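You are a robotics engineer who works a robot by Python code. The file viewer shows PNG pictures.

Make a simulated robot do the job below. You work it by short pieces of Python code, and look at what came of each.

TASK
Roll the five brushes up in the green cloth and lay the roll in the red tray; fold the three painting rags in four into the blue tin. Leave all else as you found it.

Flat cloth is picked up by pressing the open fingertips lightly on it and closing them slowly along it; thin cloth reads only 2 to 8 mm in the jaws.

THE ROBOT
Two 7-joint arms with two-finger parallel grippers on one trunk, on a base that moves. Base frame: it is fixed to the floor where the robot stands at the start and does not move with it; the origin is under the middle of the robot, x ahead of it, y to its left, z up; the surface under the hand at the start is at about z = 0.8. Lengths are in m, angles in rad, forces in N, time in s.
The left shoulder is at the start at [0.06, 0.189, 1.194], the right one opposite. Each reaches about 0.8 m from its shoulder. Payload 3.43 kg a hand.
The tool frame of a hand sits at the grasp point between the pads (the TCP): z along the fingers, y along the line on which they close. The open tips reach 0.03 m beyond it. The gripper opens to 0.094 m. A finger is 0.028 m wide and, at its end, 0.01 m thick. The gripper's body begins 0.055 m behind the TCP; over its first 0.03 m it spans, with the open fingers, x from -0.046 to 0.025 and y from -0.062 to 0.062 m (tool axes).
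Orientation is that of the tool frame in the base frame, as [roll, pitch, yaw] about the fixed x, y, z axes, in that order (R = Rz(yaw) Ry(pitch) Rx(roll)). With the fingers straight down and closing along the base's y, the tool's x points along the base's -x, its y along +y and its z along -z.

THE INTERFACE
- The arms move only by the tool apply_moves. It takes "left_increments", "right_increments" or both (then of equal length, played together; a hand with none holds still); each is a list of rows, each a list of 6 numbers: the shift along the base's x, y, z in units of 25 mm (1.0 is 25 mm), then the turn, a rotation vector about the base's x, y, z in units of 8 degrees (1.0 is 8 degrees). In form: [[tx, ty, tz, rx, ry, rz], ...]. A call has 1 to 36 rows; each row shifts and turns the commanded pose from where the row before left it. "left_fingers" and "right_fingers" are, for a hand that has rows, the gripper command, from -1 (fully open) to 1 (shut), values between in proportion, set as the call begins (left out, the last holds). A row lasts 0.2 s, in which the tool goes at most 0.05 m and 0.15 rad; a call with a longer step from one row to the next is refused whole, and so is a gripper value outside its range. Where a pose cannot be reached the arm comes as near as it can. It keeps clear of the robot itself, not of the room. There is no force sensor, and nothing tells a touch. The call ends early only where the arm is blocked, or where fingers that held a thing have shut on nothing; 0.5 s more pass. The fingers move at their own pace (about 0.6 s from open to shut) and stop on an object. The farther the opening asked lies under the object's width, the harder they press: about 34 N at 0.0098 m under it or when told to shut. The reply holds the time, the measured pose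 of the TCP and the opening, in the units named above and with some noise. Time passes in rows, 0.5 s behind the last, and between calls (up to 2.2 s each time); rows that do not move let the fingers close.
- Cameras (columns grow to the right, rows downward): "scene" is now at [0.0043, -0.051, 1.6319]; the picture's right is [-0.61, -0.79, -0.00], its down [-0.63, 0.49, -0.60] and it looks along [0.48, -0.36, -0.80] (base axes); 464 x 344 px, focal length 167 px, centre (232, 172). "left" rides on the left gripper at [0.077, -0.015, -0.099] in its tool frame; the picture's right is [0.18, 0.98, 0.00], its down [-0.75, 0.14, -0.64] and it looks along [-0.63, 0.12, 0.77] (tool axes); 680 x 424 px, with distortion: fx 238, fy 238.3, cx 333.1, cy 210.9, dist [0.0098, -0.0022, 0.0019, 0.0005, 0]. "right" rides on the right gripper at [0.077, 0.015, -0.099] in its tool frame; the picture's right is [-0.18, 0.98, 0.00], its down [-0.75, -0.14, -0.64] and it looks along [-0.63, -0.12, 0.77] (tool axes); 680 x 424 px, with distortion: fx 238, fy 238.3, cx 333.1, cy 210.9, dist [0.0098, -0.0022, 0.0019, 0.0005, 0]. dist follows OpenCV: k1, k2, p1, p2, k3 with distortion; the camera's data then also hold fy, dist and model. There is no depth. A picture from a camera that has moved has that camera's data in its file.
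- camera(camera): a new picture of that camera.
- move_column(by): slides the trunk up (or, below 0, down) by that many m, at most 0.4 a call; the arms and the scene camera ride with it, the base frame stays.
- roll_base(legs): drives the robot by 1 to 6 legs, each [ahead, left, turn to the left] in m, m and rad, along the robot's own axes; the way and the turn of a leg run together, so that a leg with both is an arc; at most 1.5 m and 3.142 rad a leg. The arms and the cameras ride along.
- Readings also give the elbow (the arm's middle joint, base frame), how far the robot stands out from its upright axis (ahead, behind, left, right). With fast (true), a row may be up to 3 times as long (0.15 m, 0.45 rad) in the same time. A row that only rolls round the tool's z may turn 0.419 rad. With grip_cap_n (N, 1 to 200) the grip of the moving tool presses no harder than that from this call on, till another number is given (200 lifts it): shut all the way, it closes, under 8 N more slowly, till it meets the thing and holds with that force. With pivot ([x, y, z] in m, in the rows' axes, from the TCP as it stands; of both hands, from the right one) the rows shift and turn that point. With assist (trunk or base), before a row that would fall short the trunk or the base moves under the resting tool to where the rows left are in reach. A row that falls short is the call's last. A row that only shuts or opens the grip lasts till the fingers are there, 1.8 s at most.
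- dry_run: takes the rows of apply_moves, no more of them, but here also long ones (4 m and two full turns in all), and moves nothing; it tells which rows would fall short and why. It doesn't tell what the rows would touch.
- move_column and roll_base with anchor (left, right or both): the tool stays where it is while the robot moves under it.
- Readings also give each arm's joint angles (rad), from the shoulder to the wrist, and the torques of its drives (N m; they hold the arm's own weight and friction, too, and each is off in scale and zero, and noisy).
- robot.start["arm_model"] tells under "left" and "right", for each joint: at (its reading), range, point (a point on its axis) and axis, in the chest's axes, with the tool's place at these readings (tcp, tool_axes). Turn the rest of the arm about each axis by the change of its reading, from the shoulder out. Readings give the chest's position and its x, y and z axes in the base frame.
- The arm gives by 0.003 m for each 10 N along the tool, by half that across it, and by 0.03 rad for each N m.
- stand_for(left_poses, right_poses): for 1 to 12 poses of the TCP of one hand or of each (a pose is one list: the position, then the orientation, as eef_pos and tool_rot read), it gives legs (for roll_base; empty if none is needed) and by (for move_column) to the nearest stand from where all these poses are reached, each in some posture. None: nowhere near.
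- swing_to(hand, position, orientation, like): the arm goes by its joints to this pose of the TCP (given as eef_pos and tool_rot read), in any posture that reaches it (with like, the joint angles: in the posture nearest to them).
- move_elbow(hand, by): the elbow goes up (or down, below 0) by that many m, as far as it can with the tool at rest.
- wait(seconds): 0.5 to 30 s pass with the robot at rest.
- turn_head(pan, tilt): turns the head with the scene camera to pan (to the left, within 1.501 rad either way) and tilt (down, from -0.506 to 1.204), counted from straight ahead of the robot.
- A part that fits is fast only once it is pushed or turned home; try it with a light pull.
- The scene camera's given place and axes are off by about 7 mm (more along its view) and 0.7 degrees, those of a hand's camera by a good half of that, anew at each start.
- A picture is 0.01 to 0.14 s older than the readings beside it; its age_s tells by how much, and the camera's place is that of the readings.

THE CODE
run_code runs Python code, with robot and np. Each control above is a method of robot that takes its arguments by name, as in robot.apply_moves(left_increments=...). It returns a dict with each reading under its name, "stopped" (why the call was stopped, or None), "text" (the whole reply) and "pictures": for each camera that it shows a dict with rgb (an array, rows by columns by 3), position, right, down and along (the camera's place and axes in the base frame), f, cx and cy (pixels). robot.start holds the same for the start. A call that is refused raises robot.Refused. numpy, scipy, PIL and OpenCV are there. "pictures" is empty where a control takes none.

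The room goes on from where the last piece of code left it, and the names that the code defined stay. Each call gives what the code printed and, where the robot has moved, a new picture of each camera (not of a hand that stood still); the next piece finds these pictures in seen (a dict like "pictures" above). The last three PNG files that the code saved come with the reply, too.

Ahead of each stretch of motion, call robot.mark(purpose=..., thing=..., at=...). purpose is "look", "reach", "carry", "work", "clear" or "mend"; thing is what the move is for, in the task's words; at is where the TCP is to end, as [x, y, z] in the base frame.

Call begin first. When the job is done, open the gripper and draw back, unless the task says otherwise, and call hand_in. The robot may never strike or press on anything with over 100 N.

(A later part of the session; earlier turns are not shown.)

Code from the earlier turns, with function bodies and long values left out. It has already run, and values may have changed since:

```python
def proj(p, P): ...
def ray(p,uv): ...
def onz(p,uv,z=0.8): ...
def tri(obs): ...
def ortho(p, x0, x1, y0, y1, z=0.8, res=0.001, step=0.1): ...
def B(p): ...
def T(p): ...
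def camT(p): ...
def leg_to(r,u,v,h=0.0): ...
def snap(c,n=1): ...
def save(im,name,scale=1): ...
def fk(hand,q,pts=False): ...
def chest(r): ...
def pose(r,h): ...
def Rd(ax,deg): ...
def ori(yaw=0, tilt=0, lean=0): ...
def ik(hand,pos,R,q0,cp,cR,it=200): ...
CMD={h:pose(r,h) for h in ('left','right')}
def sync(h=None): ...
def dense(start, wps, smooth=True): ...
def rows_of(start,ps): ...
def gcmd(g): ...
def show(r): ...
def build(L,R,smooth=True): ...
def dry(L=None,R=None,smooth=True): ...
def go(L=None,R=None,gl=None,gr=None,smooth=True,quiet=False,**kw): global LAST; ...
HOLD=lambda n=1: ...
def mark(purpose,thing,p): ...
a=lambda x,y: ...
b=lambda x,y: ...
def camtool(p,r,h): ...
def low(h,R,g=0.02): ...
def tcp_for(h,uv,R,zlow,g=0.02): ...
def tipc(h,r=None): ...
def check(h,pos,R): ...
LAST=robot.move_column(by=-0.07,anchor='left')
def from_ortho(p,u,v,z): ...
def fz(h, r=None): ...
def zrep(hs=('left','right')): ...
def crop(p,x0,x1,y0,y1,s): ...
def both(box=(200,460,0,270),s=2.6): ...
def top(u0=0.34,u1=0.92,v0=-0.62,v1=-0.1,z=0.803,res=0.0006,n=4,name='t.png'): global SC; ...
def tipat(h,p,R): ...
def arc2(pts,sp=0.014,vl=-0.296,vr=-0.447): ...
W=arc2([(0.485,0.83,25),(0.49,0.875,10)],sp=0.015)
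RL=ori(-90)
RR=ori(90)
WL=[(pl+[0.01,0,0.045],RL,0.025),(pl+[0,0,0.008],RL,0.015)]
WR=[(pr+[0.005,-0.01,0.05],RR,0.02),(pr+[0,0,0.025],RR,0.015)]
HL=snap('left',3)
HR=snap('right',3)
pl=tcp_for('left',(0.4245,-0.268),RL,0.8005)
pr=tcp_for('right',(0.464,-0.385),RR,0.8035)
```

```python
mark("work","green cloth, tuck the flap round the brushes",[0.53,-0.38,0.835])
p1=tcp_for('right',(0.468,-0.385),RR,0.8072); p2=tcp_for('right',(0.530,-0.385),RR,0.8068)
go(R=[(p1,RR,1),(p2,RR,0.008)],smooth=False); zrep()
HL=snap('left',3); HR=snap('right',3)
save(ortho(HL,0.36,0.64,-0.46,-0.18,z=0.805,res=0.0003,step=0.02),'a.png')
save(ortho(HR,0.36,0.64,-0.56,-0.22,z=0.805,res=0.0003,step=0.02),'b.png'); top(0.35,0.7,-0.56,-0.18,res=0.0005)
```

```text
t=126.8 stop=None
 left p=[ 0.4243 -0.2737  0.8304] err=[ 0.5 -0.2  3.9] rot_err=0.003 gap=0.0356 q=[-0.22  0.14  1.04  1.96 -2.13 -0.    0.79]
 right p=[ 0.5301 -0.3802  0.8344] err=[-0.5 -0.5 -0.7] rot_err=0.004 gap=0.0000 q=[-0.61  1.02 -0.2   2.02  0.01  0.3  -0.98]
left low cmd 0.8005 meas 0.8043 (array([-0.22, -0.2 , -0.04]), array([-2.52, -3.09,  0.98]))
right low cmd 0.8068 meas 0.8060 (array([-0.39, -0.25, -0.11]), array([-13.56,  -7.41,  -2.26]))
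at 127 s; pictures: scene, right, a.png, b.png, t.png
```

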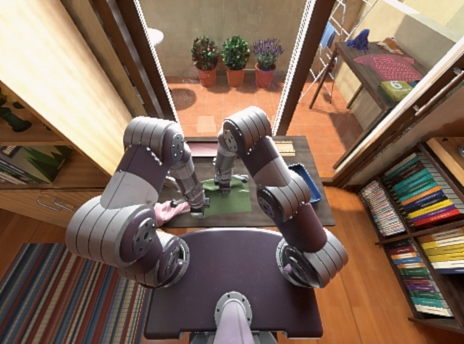

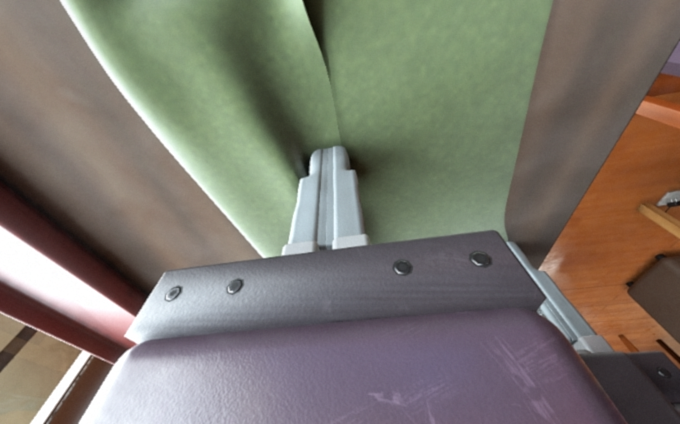

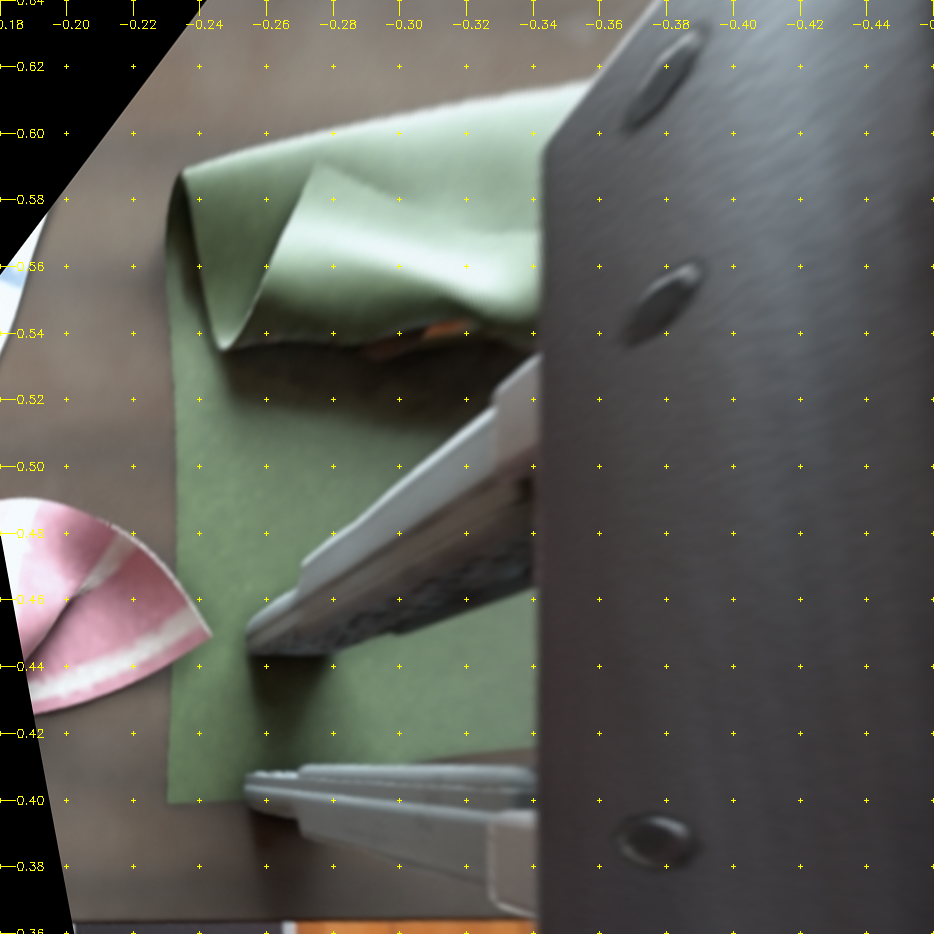

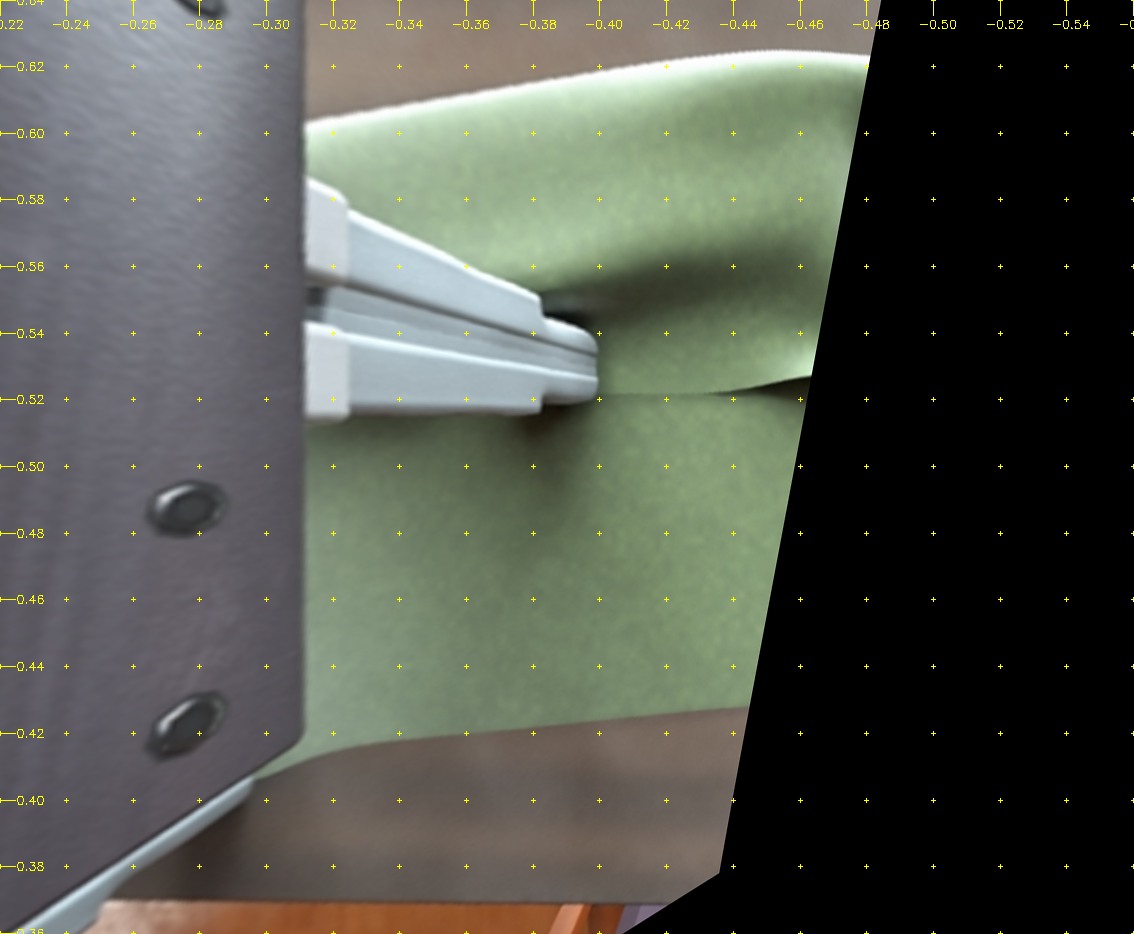

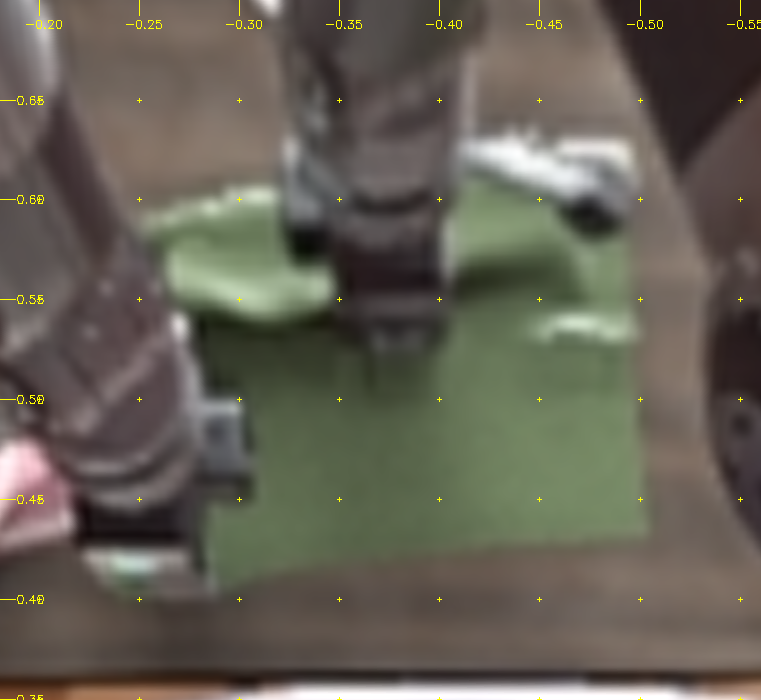

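```python
RR2=ori(95)
pr=tcp_for('right',(0.452,-0.472),RR2,0.8045)
mark("reach","green cloth, near edge",pr)
p=CMD['right'][0]
go(R=[(p+[-0.002,0,0.02],RR,0.012)],quiet=True)
go(R=[(pr+[0,0,0.022],RR2,0.03)],gr=0.032)
HR=snap('right',3)
save(ortho(HR,0.36,0.66,-0.56,-0.28,z=0.804,res=0.0003,step=0.02),'b.png')
```

```text
t=129.2 stop=None
 left p=[ 0.4243 -0.2737  0.8304] err=[ 0.5 -0.2  3.9] rot_err=0.003 gap=0.0356 q=[-0.22  0.14  1.04  1.96 -2.13  0.    0.79]
 right p=[ 0.4517 -0.4672  0.8542] err=[-0.4 -0.5 -0.6] rot_err=0.001 gap=0.0320 q=[-0.51  0.78 -0.06  2.43 -0.01 -0.   -1.14]
at 129 s; pictures: scene, right, b.png
```

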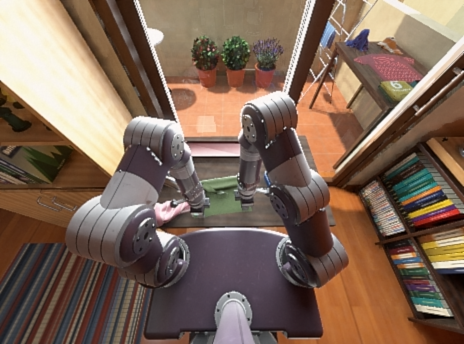

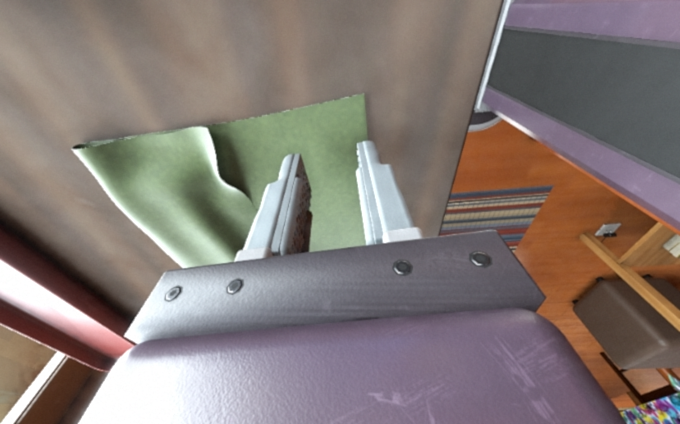

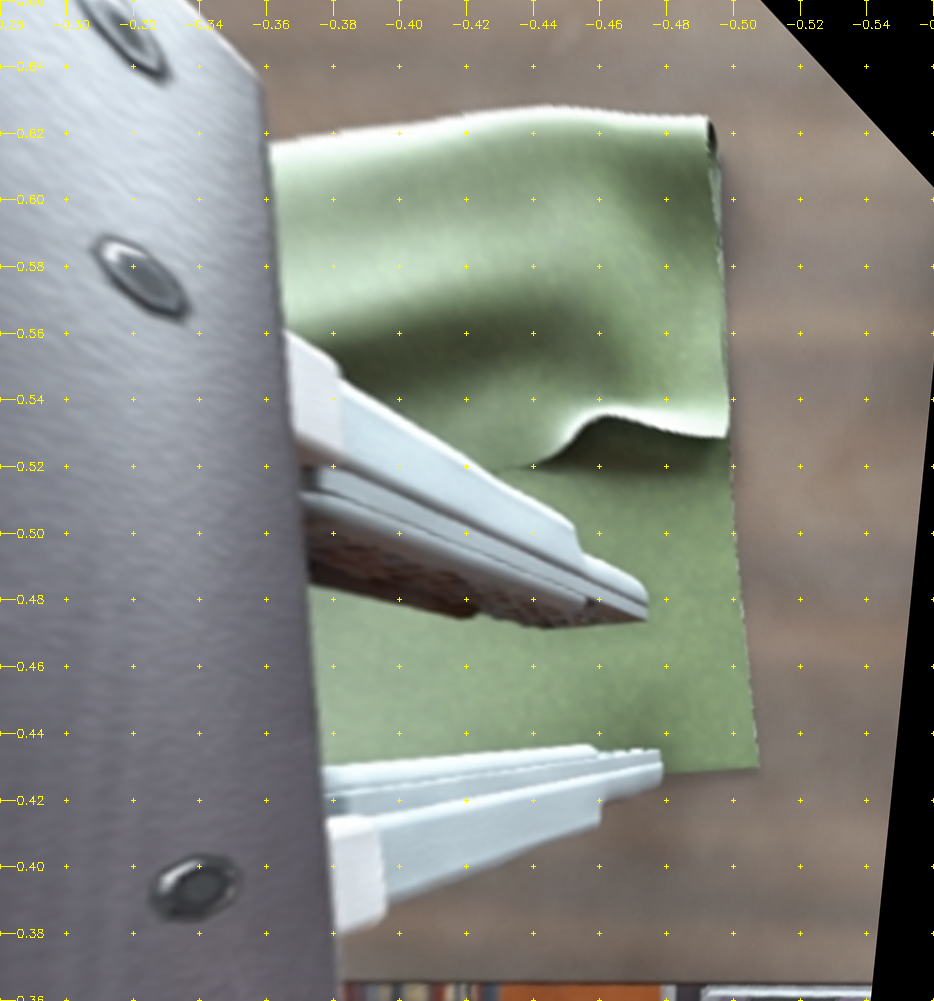

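```python
pr=tcp_for('right',(0.4485,-0.476),RR2,0.8015); pl=tcp_for('left',(0.4245,-0.268),RL,0.8015)
go(R=[(pr+[0,0,0.005],RR2,0.01),(pr,RR2,0.003)],L=[(pl,RL,1)],quiet=True); zrep()
mark("work","green cloth, wrap the rest round the bundle",[0.64,-0.47,0.85])
go(L=HOLD(4),R=HOLD(4),gl=0,gr=0,grip_cap_n=7.5,quiet=True)
go(L=HOLD(),R=HOLD(),gl=0,gr=0,grip_cap_n=25)
def tips(Lp,Rp,sp=0.014):
    f=lambda h,P:[(tipat(h,p[:3],p[3]),p[3],sp) for p in P]
    return dict(L=f('left',Lp),R=f('right',Rp))
go(**tips([(0.428,-0.268,0.82,ori(-88)),(0.44,-0.268,0.845,ori(-86))],[(0.452,-0.475,0.82,ori(95)),(0.464,-0.474,0.846,ori(95))]))
both((120,620,0,270),1.4); top(0.35,0.7,-0.56,-0.18,res=0.0005)
```

```text
left low cmd 0.8015 meas 0.8043 (array([-0.22, -0.2 , -0.04]), array([-3.71, -3.45,  0.66]))
right low cmd 0.8015 meas 0.8041 (array([-0.27, -0.15, -0.01]), array([-8.19, -3.83, -0.35]))
t=135.0 stop=None
 left p=[ 0.4233 -0.2738  0.8304] err=[-0.5 -0.3  2.9] rot_err=0.004 gap=0.0000 q=[-0.23  0.16  1.02  1.96 -2.13  0.    0.79]
 right p=[ 0.4487 -0.4706  0.8324] err=[0.1 0.  2.6] rot_err=0.003 gap=0.0083 q=[-0.51  0.84 -0.02  2.4   0.   -0.08 -1.16]
t=136.7 stop=None
 left p=[ 0.4393 -0.2735  0.8723] err=[-0.3  0.   1.3] rot_err=0.005 gap=0.0000 q=[-0.21  0.35  0.51  2.28 -2.09  0.    0.8 ]
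 right p=[ 0.4636 -0.4691  0.8741] err=[-0.5 -0.4 -0.2] rot_err=0.003 gap=0.0076 q=[-0.49  0.72 -0.08  2.41 -0.01  0.08 -1.16]
at 137 s; pictures: scene, right, left, a.png, t.png
```

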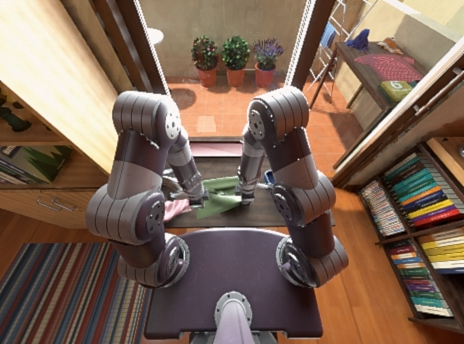

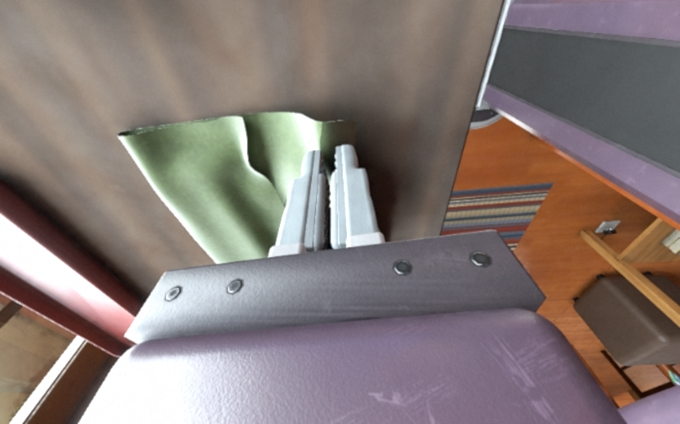

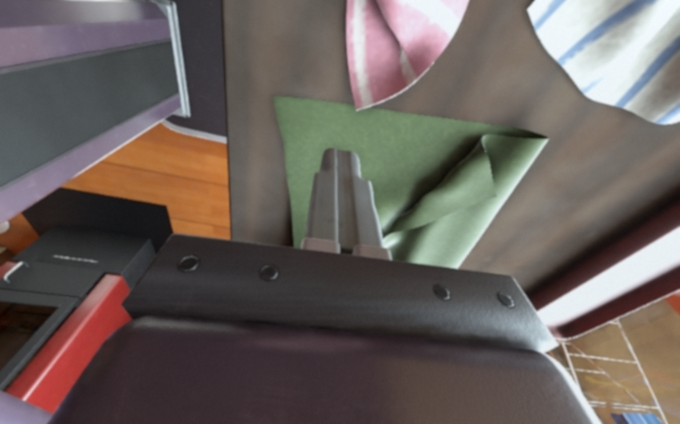

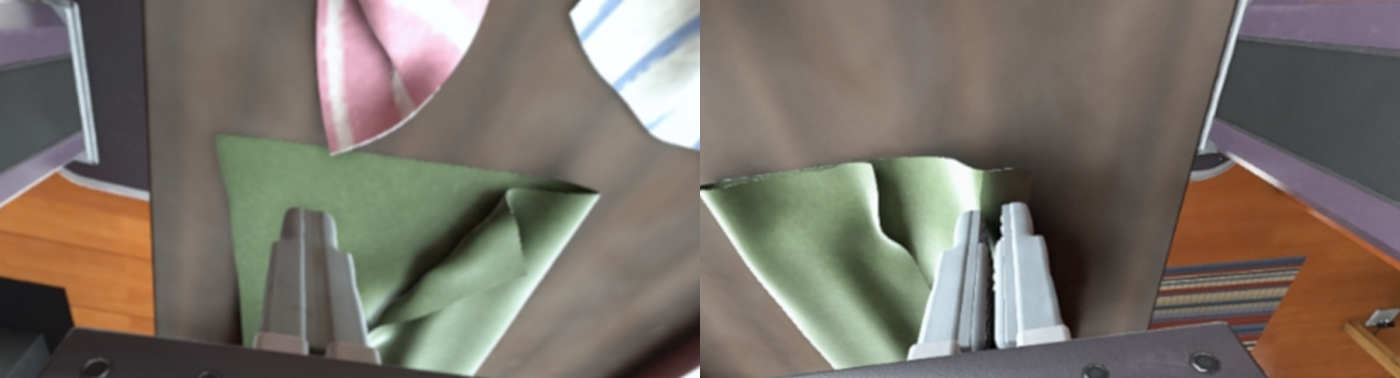

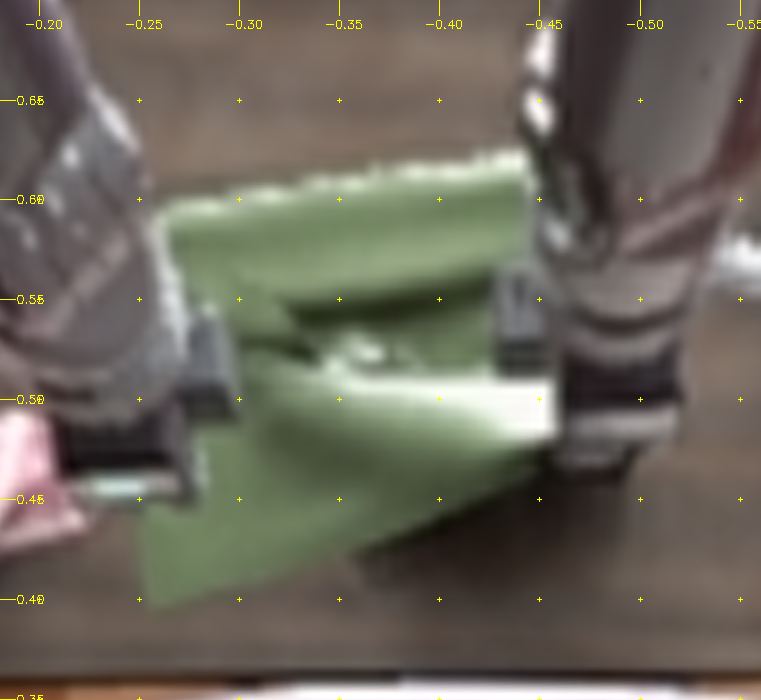

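```python
HL=snap('left',3)
save(ortho(HL,0.36,0.64,-0.42,-0.18,z=0.804,res=0.0003,step=0.02),'a.png')
```

```text
at 137 s; pictures: a.png
```

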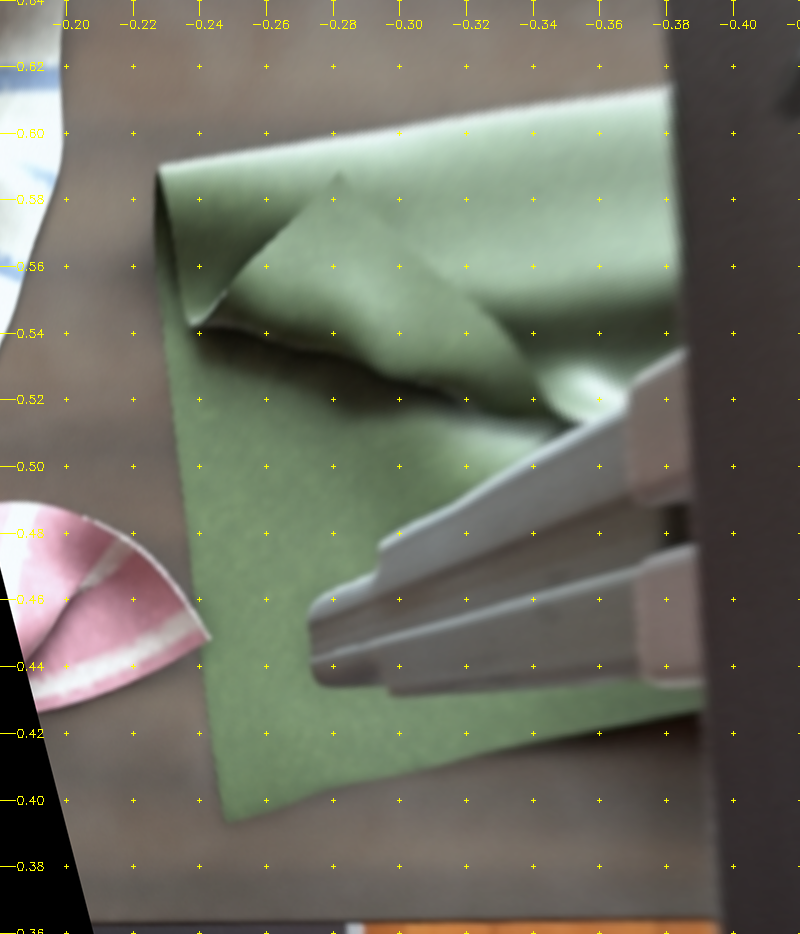

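```python
RL2=ori(-82)
pl=tcp_for('left',(0.431,-0.270),RL2,0.8012)
mark("mend","green cloth, near left corner",pl)
go(L=[(pl+[0,0,0.012],RL2,0.012),(pl+[0,0,0.004],RL2,0.005),(pl,RL2,0.003)],gl=0.042,quiet=True); zrep(['left'])
go(L=HOLD(5),gl=0,grip_cap_n=7.5)
a1=crop(snap('left',2),200,460,0,270,2.5)
go(L=HOLD(),gl=0,grip_cap_n=25)
save(np.hstack([a1,crop(snap('left',2),200,460,0,270,2.5)]),'a.png')
```

```text
left low cmd 0.8012 meas 0.8044 (array([-0.22, -0.19, -0.03]), array([-4.14, -4.52, -0.57]))
t=142.0 stop=None
 left p=[ 0.4313 -0.2758  0.8305] err=[ 0.2 -0.3  3.3] rot_err=0.006 gap=0.0022 q=[-0.23  0.21  0.96  1.98 -2.02  0.    0.82]
 right p=[ 0.4633 -0.4694  0.8739] err=[-0.8 -0.7 -0.4] rot_err=0.003 gap=0.0076 q=[-0.49  0.72 -0.08  2.41 -0.01  0.08 -1.16]
t=143.7 stop=None
 left p=[ 0.431  -0.2758  0.8305] err=[-0.  -0.3  3.3] rot_err=0.005 gap=0.0022 q=[-0.23  0.2   0.97  1.97 -2.01  0.    0.82]
 right p=[ 0.4634 -0.4694  0.8738] err=[-0.7 -0.8 -0.5] rot_err=0.003 gap=0.0076 q=[-0.49  0.72 -0.08  2.41 -0.01  0.08 -1.16]
at 145 s; pictures: scene, left, a.png
```

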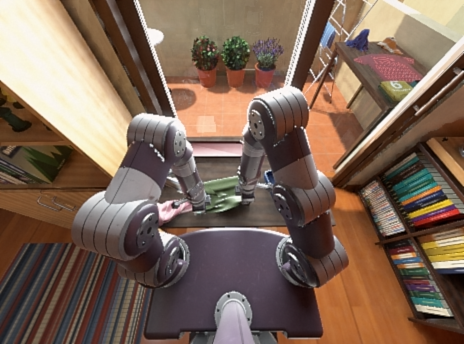

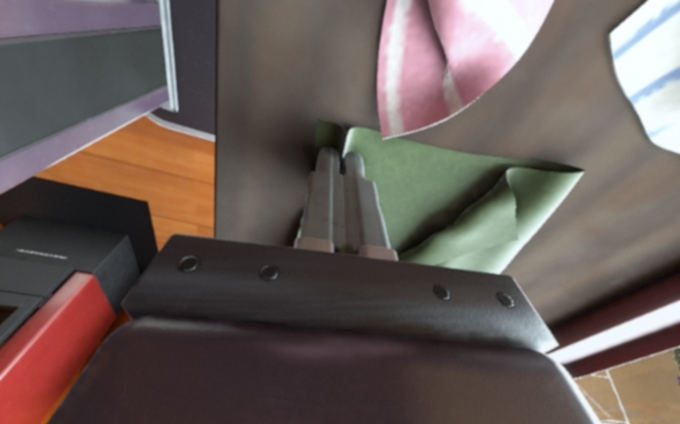

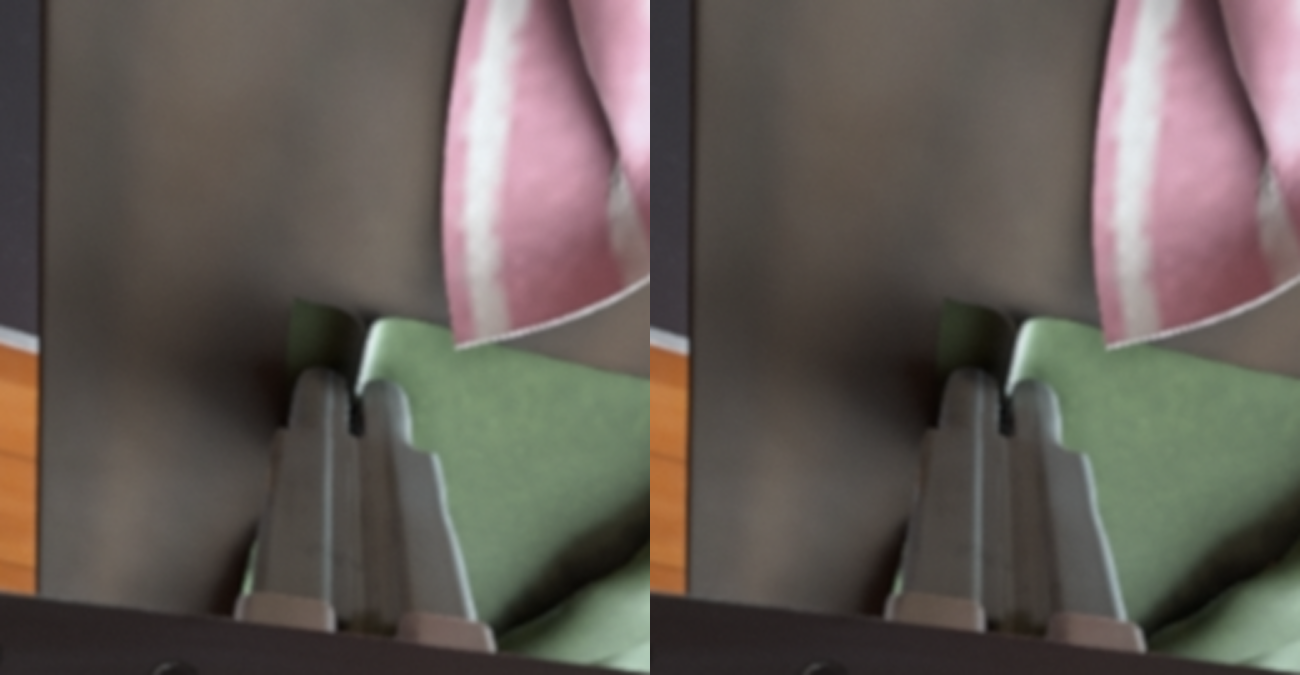

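```python
mark("work","green cloth, wrap the rest round the bundle",[0.64,-0.455,0.86])
W=tips([(0.443,-0.268,0.84,ori(-82)),(0.48,-0.264,0.868,ori(-82,-4)),(0.53,-0.258,0.877,ori(-82,-10)),(0.572,-0.253,0.862,ori(-82,-15))],
       [(0.47,-0.473,0.852,ori(96)),(0.51,-0.468,0.883,ori(97,-3)),(0.56,-0.462,0.893,ori(97,-6)),(0.608,-0.457,0.873,ori(97,-9))],sp=4)
dry(**W); go(**W)
both((120,620,0,270),1.4); top(0.35,0.7,-0.56,-0.18,res=0.0005)
```

```text
17 every row is in reach
t=151.1 stop=None
 left p=[ 0.5597 -0.2587  0.8924] err=[-19.1  -0.2   5.3] rot_err=0.152 gap=0.0022 q=[-0.02  0.96 -0.21  2.08 -2.88 -0.5   1.5 ]
 right p=[ 0.6124 -0.4514  0.9004] err=[ 0.   0.2 -0.6] rot_err=0.004 gap=0.0076 q=[-0.34  0.74  0.43  1.32  0.06  0.79 -1.41]
at 151 s; pictures: scene, right, left, a.png, t.png
```

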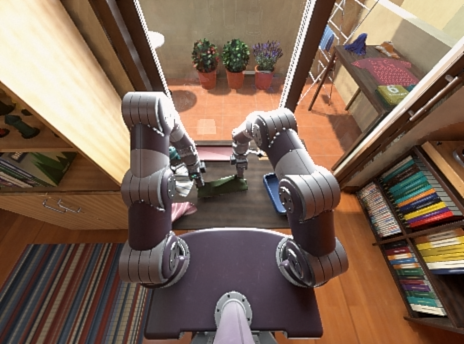

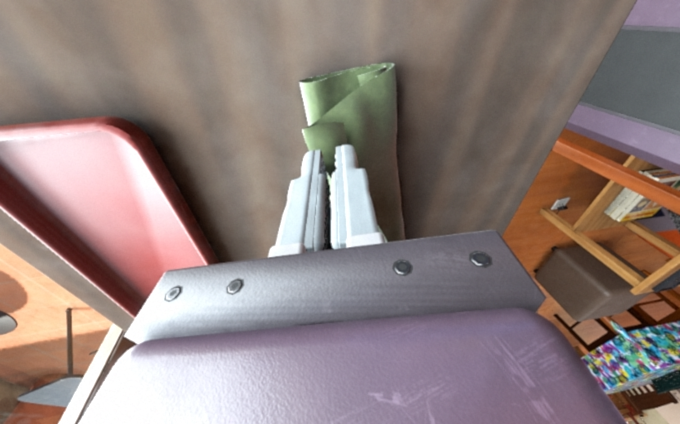

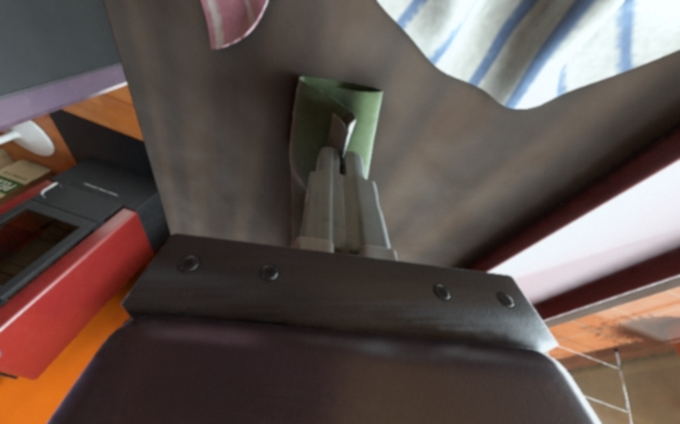

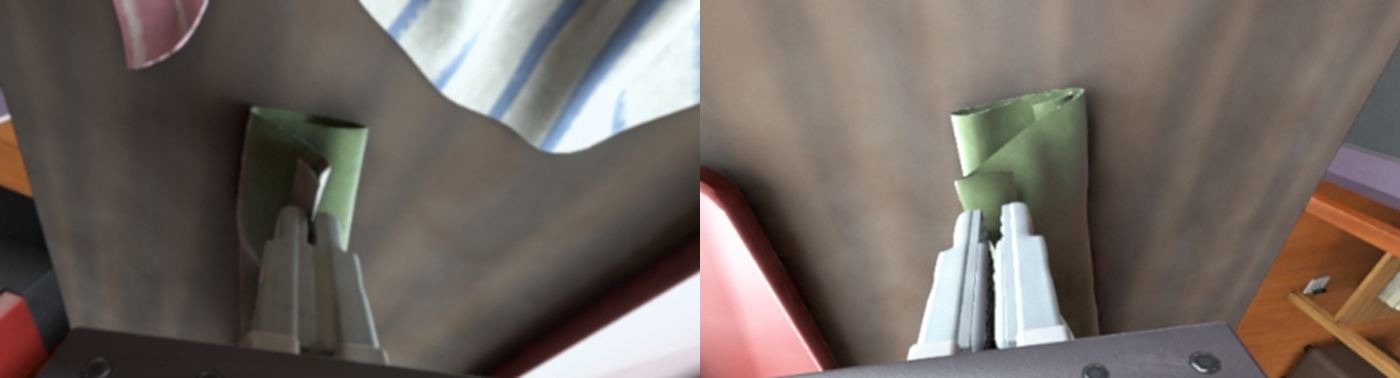

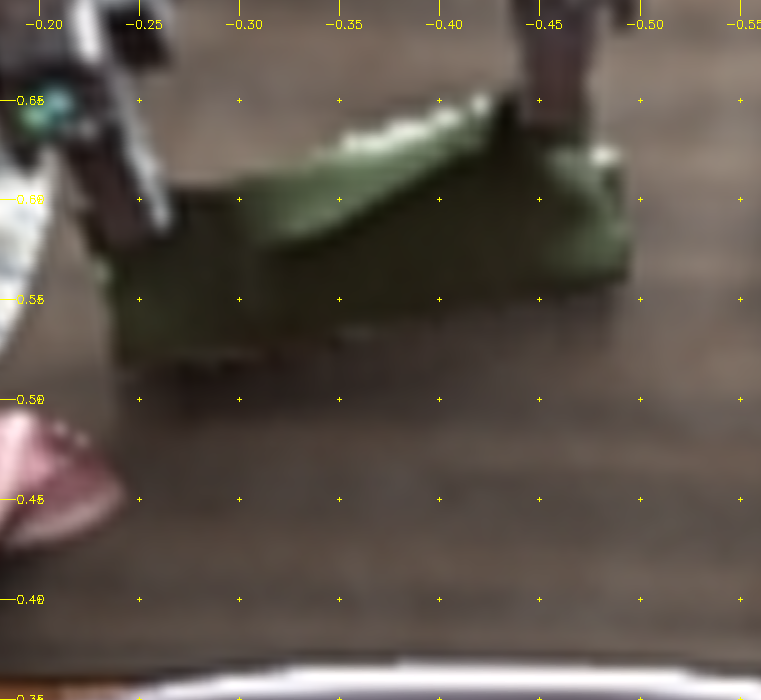

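```python
print(LAST['text'])
p,R=pose(LAST,'left'); print(tipc('left'),np.round(R,2))
for t in (0,-8,-15):
  for l in (-15,-8,0,8,15):
    R=ori(-82,t,l); print(t,l,check('left',tipat('left',(0.605,-0.25,0.828),R),R))
```

```text
t: 151.1
left_eef_pos: [0.4461, -0.4257, 0.8924]
left_tool_rot: [-2.957, 0.094, 1.4]
left_finger_gap: 0.0022
left_joint angles: [-0.023, 0.956, -0.213, 2.079, -2.878, -0.499, 1.504]
left_joint torques: [1.18, -10.13, -5.79, -1.64, -0.05, -0.54, -0.14]
left_elbow: [0.3741, -0.3719, 1.3401]
right_eef_pos: [0.4337, -0.6251, 0.9004]
right_tool_rot: [2.988, 0.016, -1.777]
right_finger_gap: 0.0076
right_joint angles: [-0.34, 0.745, 0.433, 1.319, 0.065, 0.787, -1.408]
right_joint torques: [-0.1, -13.43, -9.9, -3.93, 0.04, 0.21, 0.02]
right_elbow: [0.2721, -0.635, 1.2999]
left joints allow a turn about the tool's z of: [0.0, 0.0]
right joints allow a turn about the tool's z of: [4.363, -1.571]
trunk travel left (down, up): [-0.727, 0.263]
robot x, y, heading: [0.0099, -0.4385, -0.33]
stands out: [0.54, 0.26, 0.27, 0.27]
chest position: [0.0115, -0.439, 1.1548]
chest axes: [[0.9447, -0.3279, -0.002], [0.3279, 0.9447, -0.0004], [0.002, -0.0003, 1.0]]
head pan, tilt: [0.0, 1.002]
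[ 0.55520705 -0.25633669  0.86631039] [[-0.16  0.97 -0.17]
 [ 0.98  0.14 -0.12]
 [-0.09 -0.18 -0.98]]
0 -15 (array([ 0.07,  1.08, -0.2 ,  1.98, -2.41, -0.39,  0.95]), np.float64(0.0))
0 -8 (array([ 0.  ,  1.07, -0.2 ,  1.99, -2.69, -0.32,  1.28]), np.float64(0.0))
0 0 (array([-0.04,  1.07, -0.22,  2.03, -2.83, -0.23,  1.46]), np.float64(0.0164))
0 8 (array([-0.07,  1.11, -0.3 ,  2.14, -2.83, -0.12,  1.47]), np.float64(0.0417))
0 15 (array([-0.08,  1.09, -0.26,  2.16, -2.83, -0.03,  1.47]), np.float64(0.0638))
-8 -15 (array([ 0.07,  1.15, -0.23,  1.84, -2.68, -0.59,  1.25]), np.float64(0.0))
-8 -8 (array([ 0.01,  1.12, -0.22,  1.85, -2.83, -0.53,  1.44]), np.float64(0.004))
-8 0 (array([-0.02,  1.06, -0.12,  1.88, -2.83, -0.42,  1.45]), np.float64(0.0286))
-8 8 (array([-0.04,  1.06, -0.15,  1.96, -2.83, -0.31,  1.46]), np.float64(0.0533))
-8 15 (array([-0.06,  1.11, -0.25,  2.06, -2.83, -0.22,  1.46]), np.float64(0.075))
-15 -15 (array([ 0.06,  1.22, -0.26,  1.71, -2.79, -0.77,  1.39]), np.float64(0.0))
-15 -8 (array([ 0.03,  1.18, -0.22,  1.74, -2.83, -0.7 ,  1.46]), np.float64(0.0145))
-15 0 (array([-0.  ,  1.12, -0.16,  1.79, -2.83, -0.59,  1.47]), np.float64(0.0391))
-15 8 (array([-0.03,  1.08, -0.11,  1.84, -2.83, -0.48,  1.47]), np.float64(0.0637))
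-15 15 (array([-0.05,  1.06, -0.1 ,  1.9 , -2.83, -0.38,  1.46]), np.float64(0.0852))
at 151 s; pictures: none, as the robot has not moved
```

```python
sync('left')
W=tips([(0.582,-0.252,0.848,ori(-82,-7,-13)),(0.602,-0.249,0.826,ori(-82,-5,-14))],
       [(0.627,-0.455,0.852,ori(97,-10)),(0.642,-0.454,0.824,ori(97,-10))],sp=3)
go(**W)
both((120,620,0,270),1.4); top(0.35,0.7,-0.56,-0.18,res=0.0005)
```

```text
t=152.9 stop=None
 left p=[ 0.6044 -0.2477  0.8525] err=[-0.   0.4  0. ] rot_err=0.004 gap=0.0022 q=[ 0.07  1.11 -0.2   1.9  -2.62 -0.49  1.17]
 right p=[ 0.6468 -0.4493  0.8512] err=[-0.1 -0.6 -0.7] rot_err=0.005 gap=0.0076 q=[-0.32  1.    0.36  1.1   0.07  0.85 -1.44]
at 153 s; pictures: scene, right, left, a.png, t.png
```

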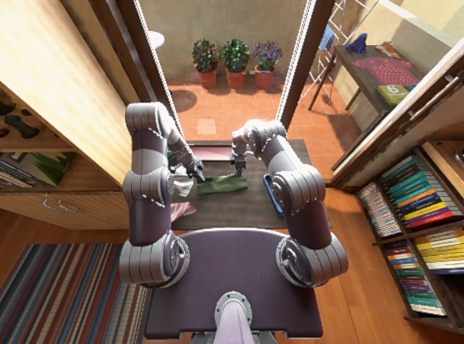

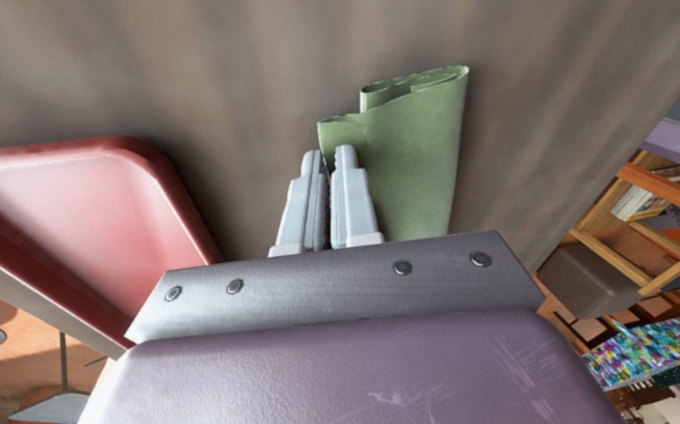

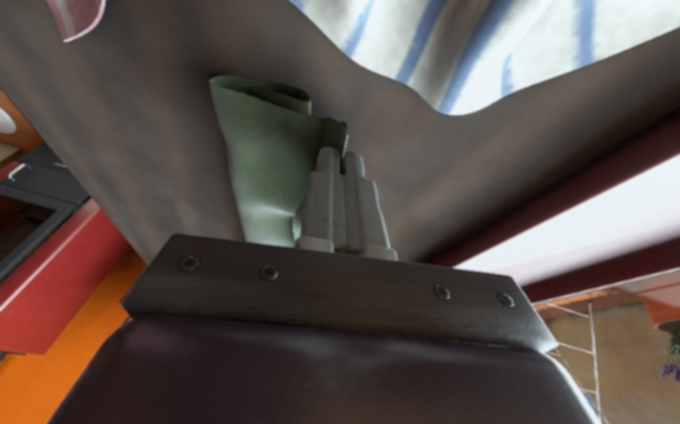

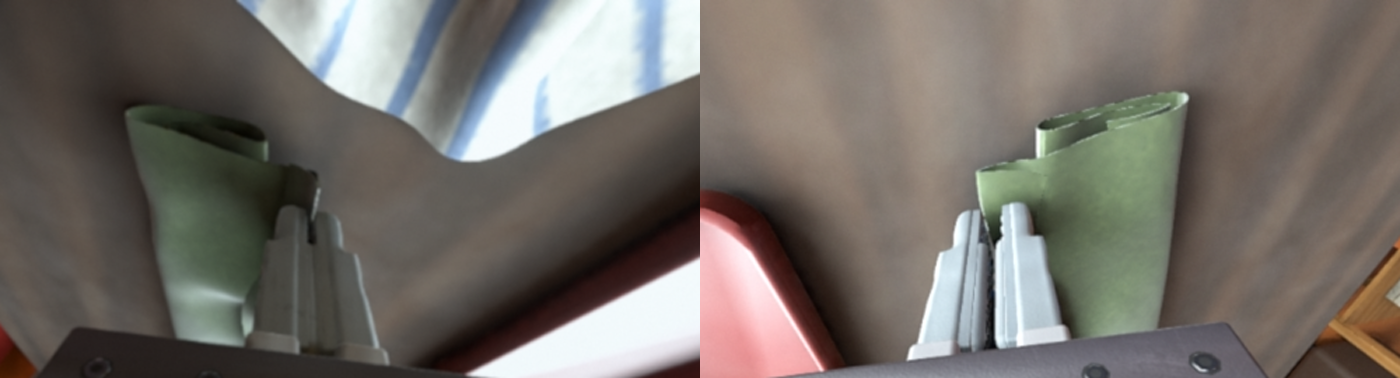

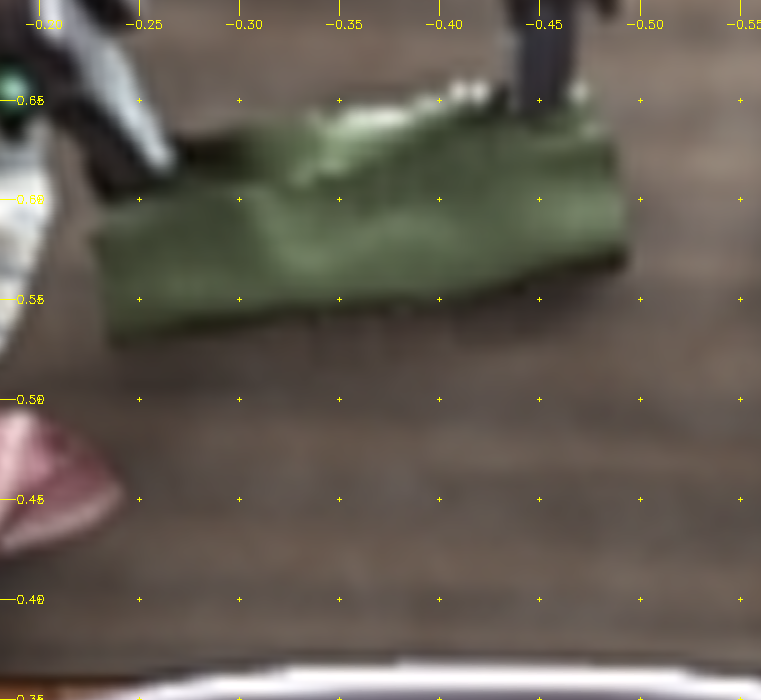

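```python
W=tips([(0.614,-0.247,0.813,ori(-82,-5,-14))],[(0.652,-0.453,0.811,ori(97,-10))],sp=3)
go(**W,quiet=True)
go(L=HOLD(),R=HOLD(),gl=0.02,gr=0.024,quiet=True)
mark("clear","green cloth",[0.64,-0.45,0.92])
W=tips([(0.624,-0.243,0.83,ori(-82,-4,-14)),(0.61,-0.20,0.90,ori(-82,5,-14))],[(0.662,-0.452,0.828,ori(97,-8)),(0.635,-0.44,0.885,ori(97,0))],sp=0.018)
go(**W)
HL=snap('left',3); HR=snap('right',3)
save(ortho(HL,0.48,0.72,-0.54,-0.18,z=0.812,res=0.0003,step=0.02),'a.png')
save(ortho(HR,0.48,0.72,-0.54,-0.18,z=0.812,res=0.0003,step=0.02),'b.png'); top(0.45,0.8,-0.56,-0.18,z=0.81,res=0.0005)
```

```text
t=157.2 stop=None
 left p=[ 0.6075 -0.1999  0.9269] err=[-0.3 -0.8  0.4] rot_err=0.006 gap=0.0202 q=[ 0.2   0.85 -0.21  2.08 -2.53 -0.46  0.96]
 right p=[ 0.6359 -0.4347  0.9127] err=[ 0.9  0.  -0.6] rot_err=0.006 gap=0.0245 q=[-0.38  0.68  0.44  1.33  0.    0.68 -1.32]
at 157 s; pictures: scene, right, left, a.png, b.png, t.png
```

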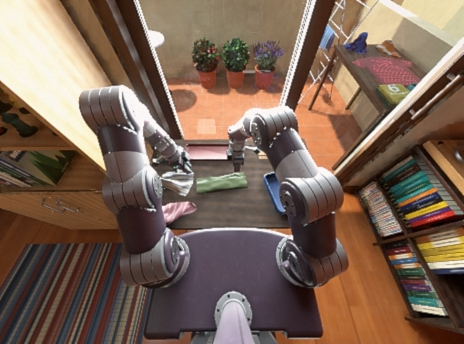

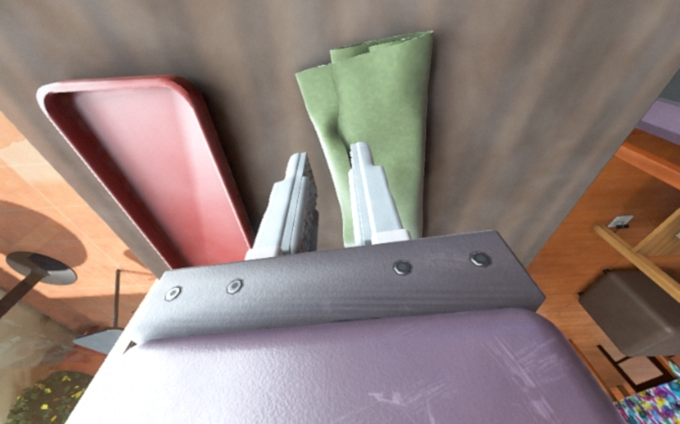

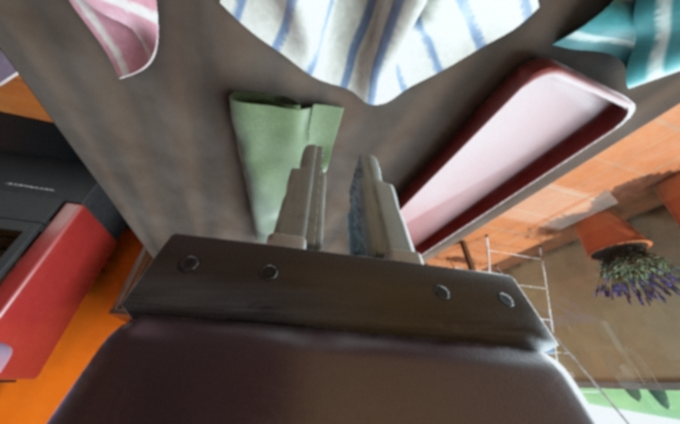

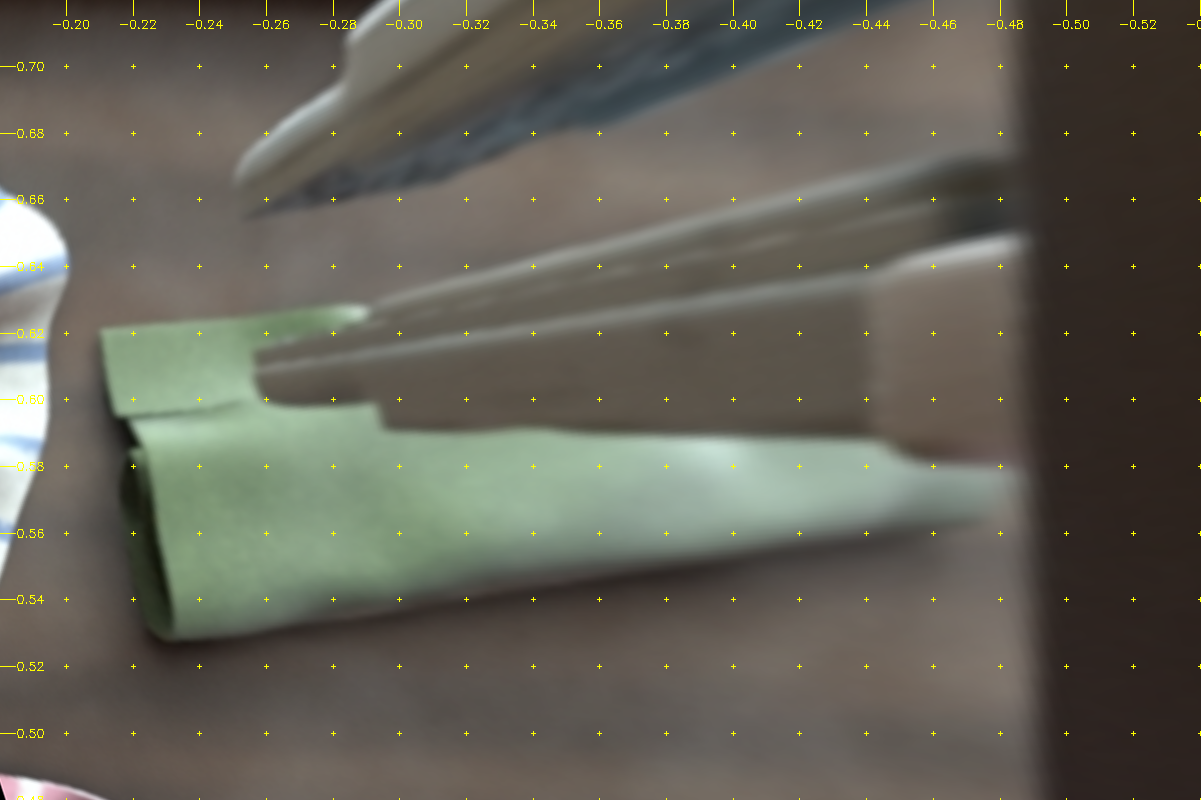

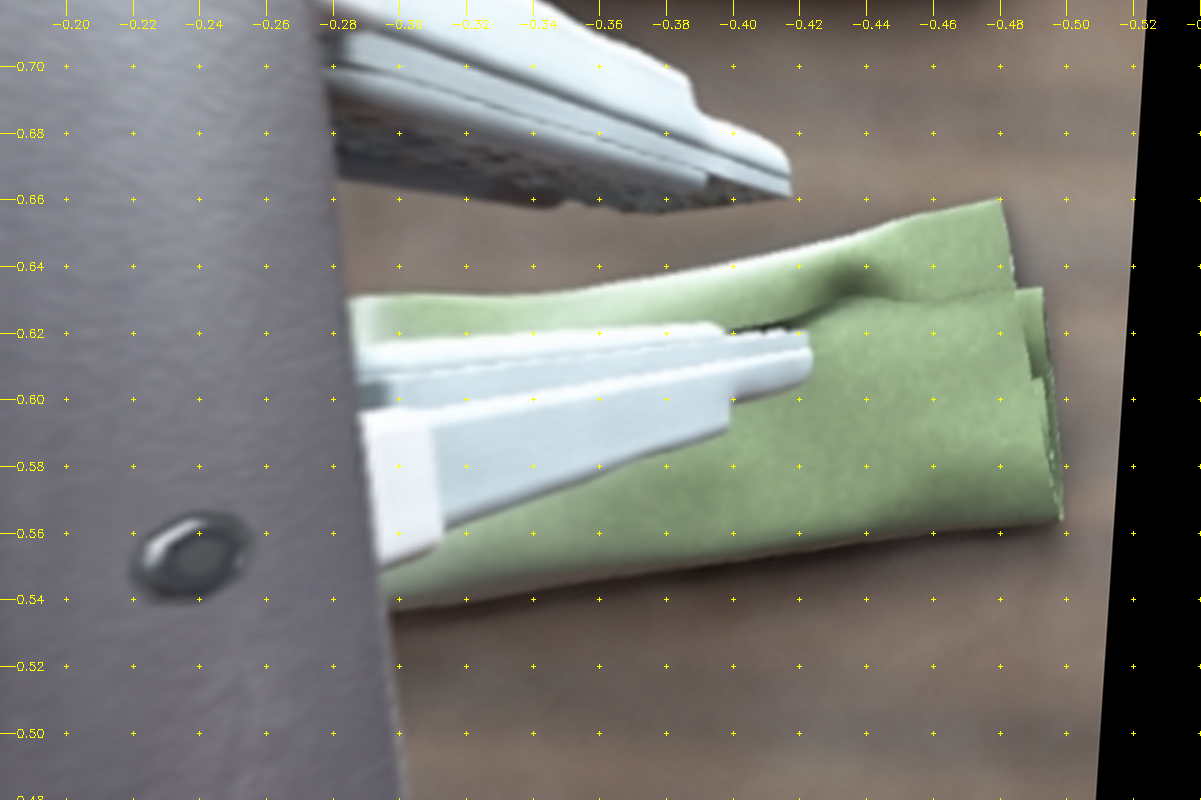

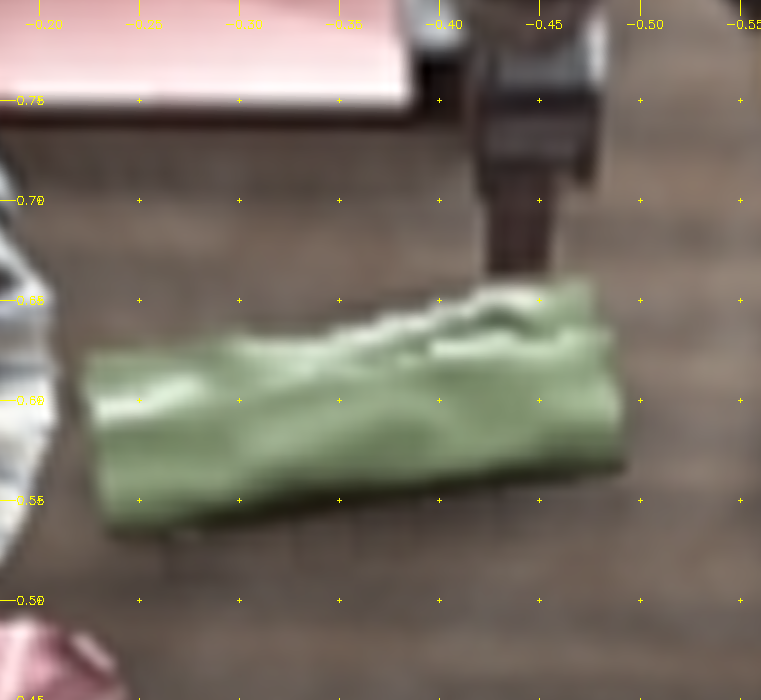

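```python
RR=ori(98)
mark("reach","roll",[0.585,-0.37,0.85])
go(R=[(tipat('right',(0.582,-0.385,0.862),RR),RR,0.02)],gr=0.085)
HR=snap('right',4); HL=snap('left',4)
save(ortho(HR,0.50,0.70,-0.50,-0.22,z=0.818,res=0.00025,step=0.02),'b.png')
save(crop(HR,200,480,0,270,3.5),'a.png')
```

```text
t=158.7 stop=None
 left p=[ 0.6075 -0.1999  0.9268] err=[-0.3 -0.8  0.3] rot_err=0.006 gap=0.0202 q=[ 0.2   0.83 -0.22  2.08 -2.56 -0.48  0.98]
 right p=[ 0.5822 -0.3793  0.8894] err=[ 0.3  0.3 -0.9] rot_err=0.008 gap=0.0850 q=[-0.54  0.64  0.5   1.41  0.    0.6  -1.17]
at 159 s; pictures: scene, right, b.png, a.png
```

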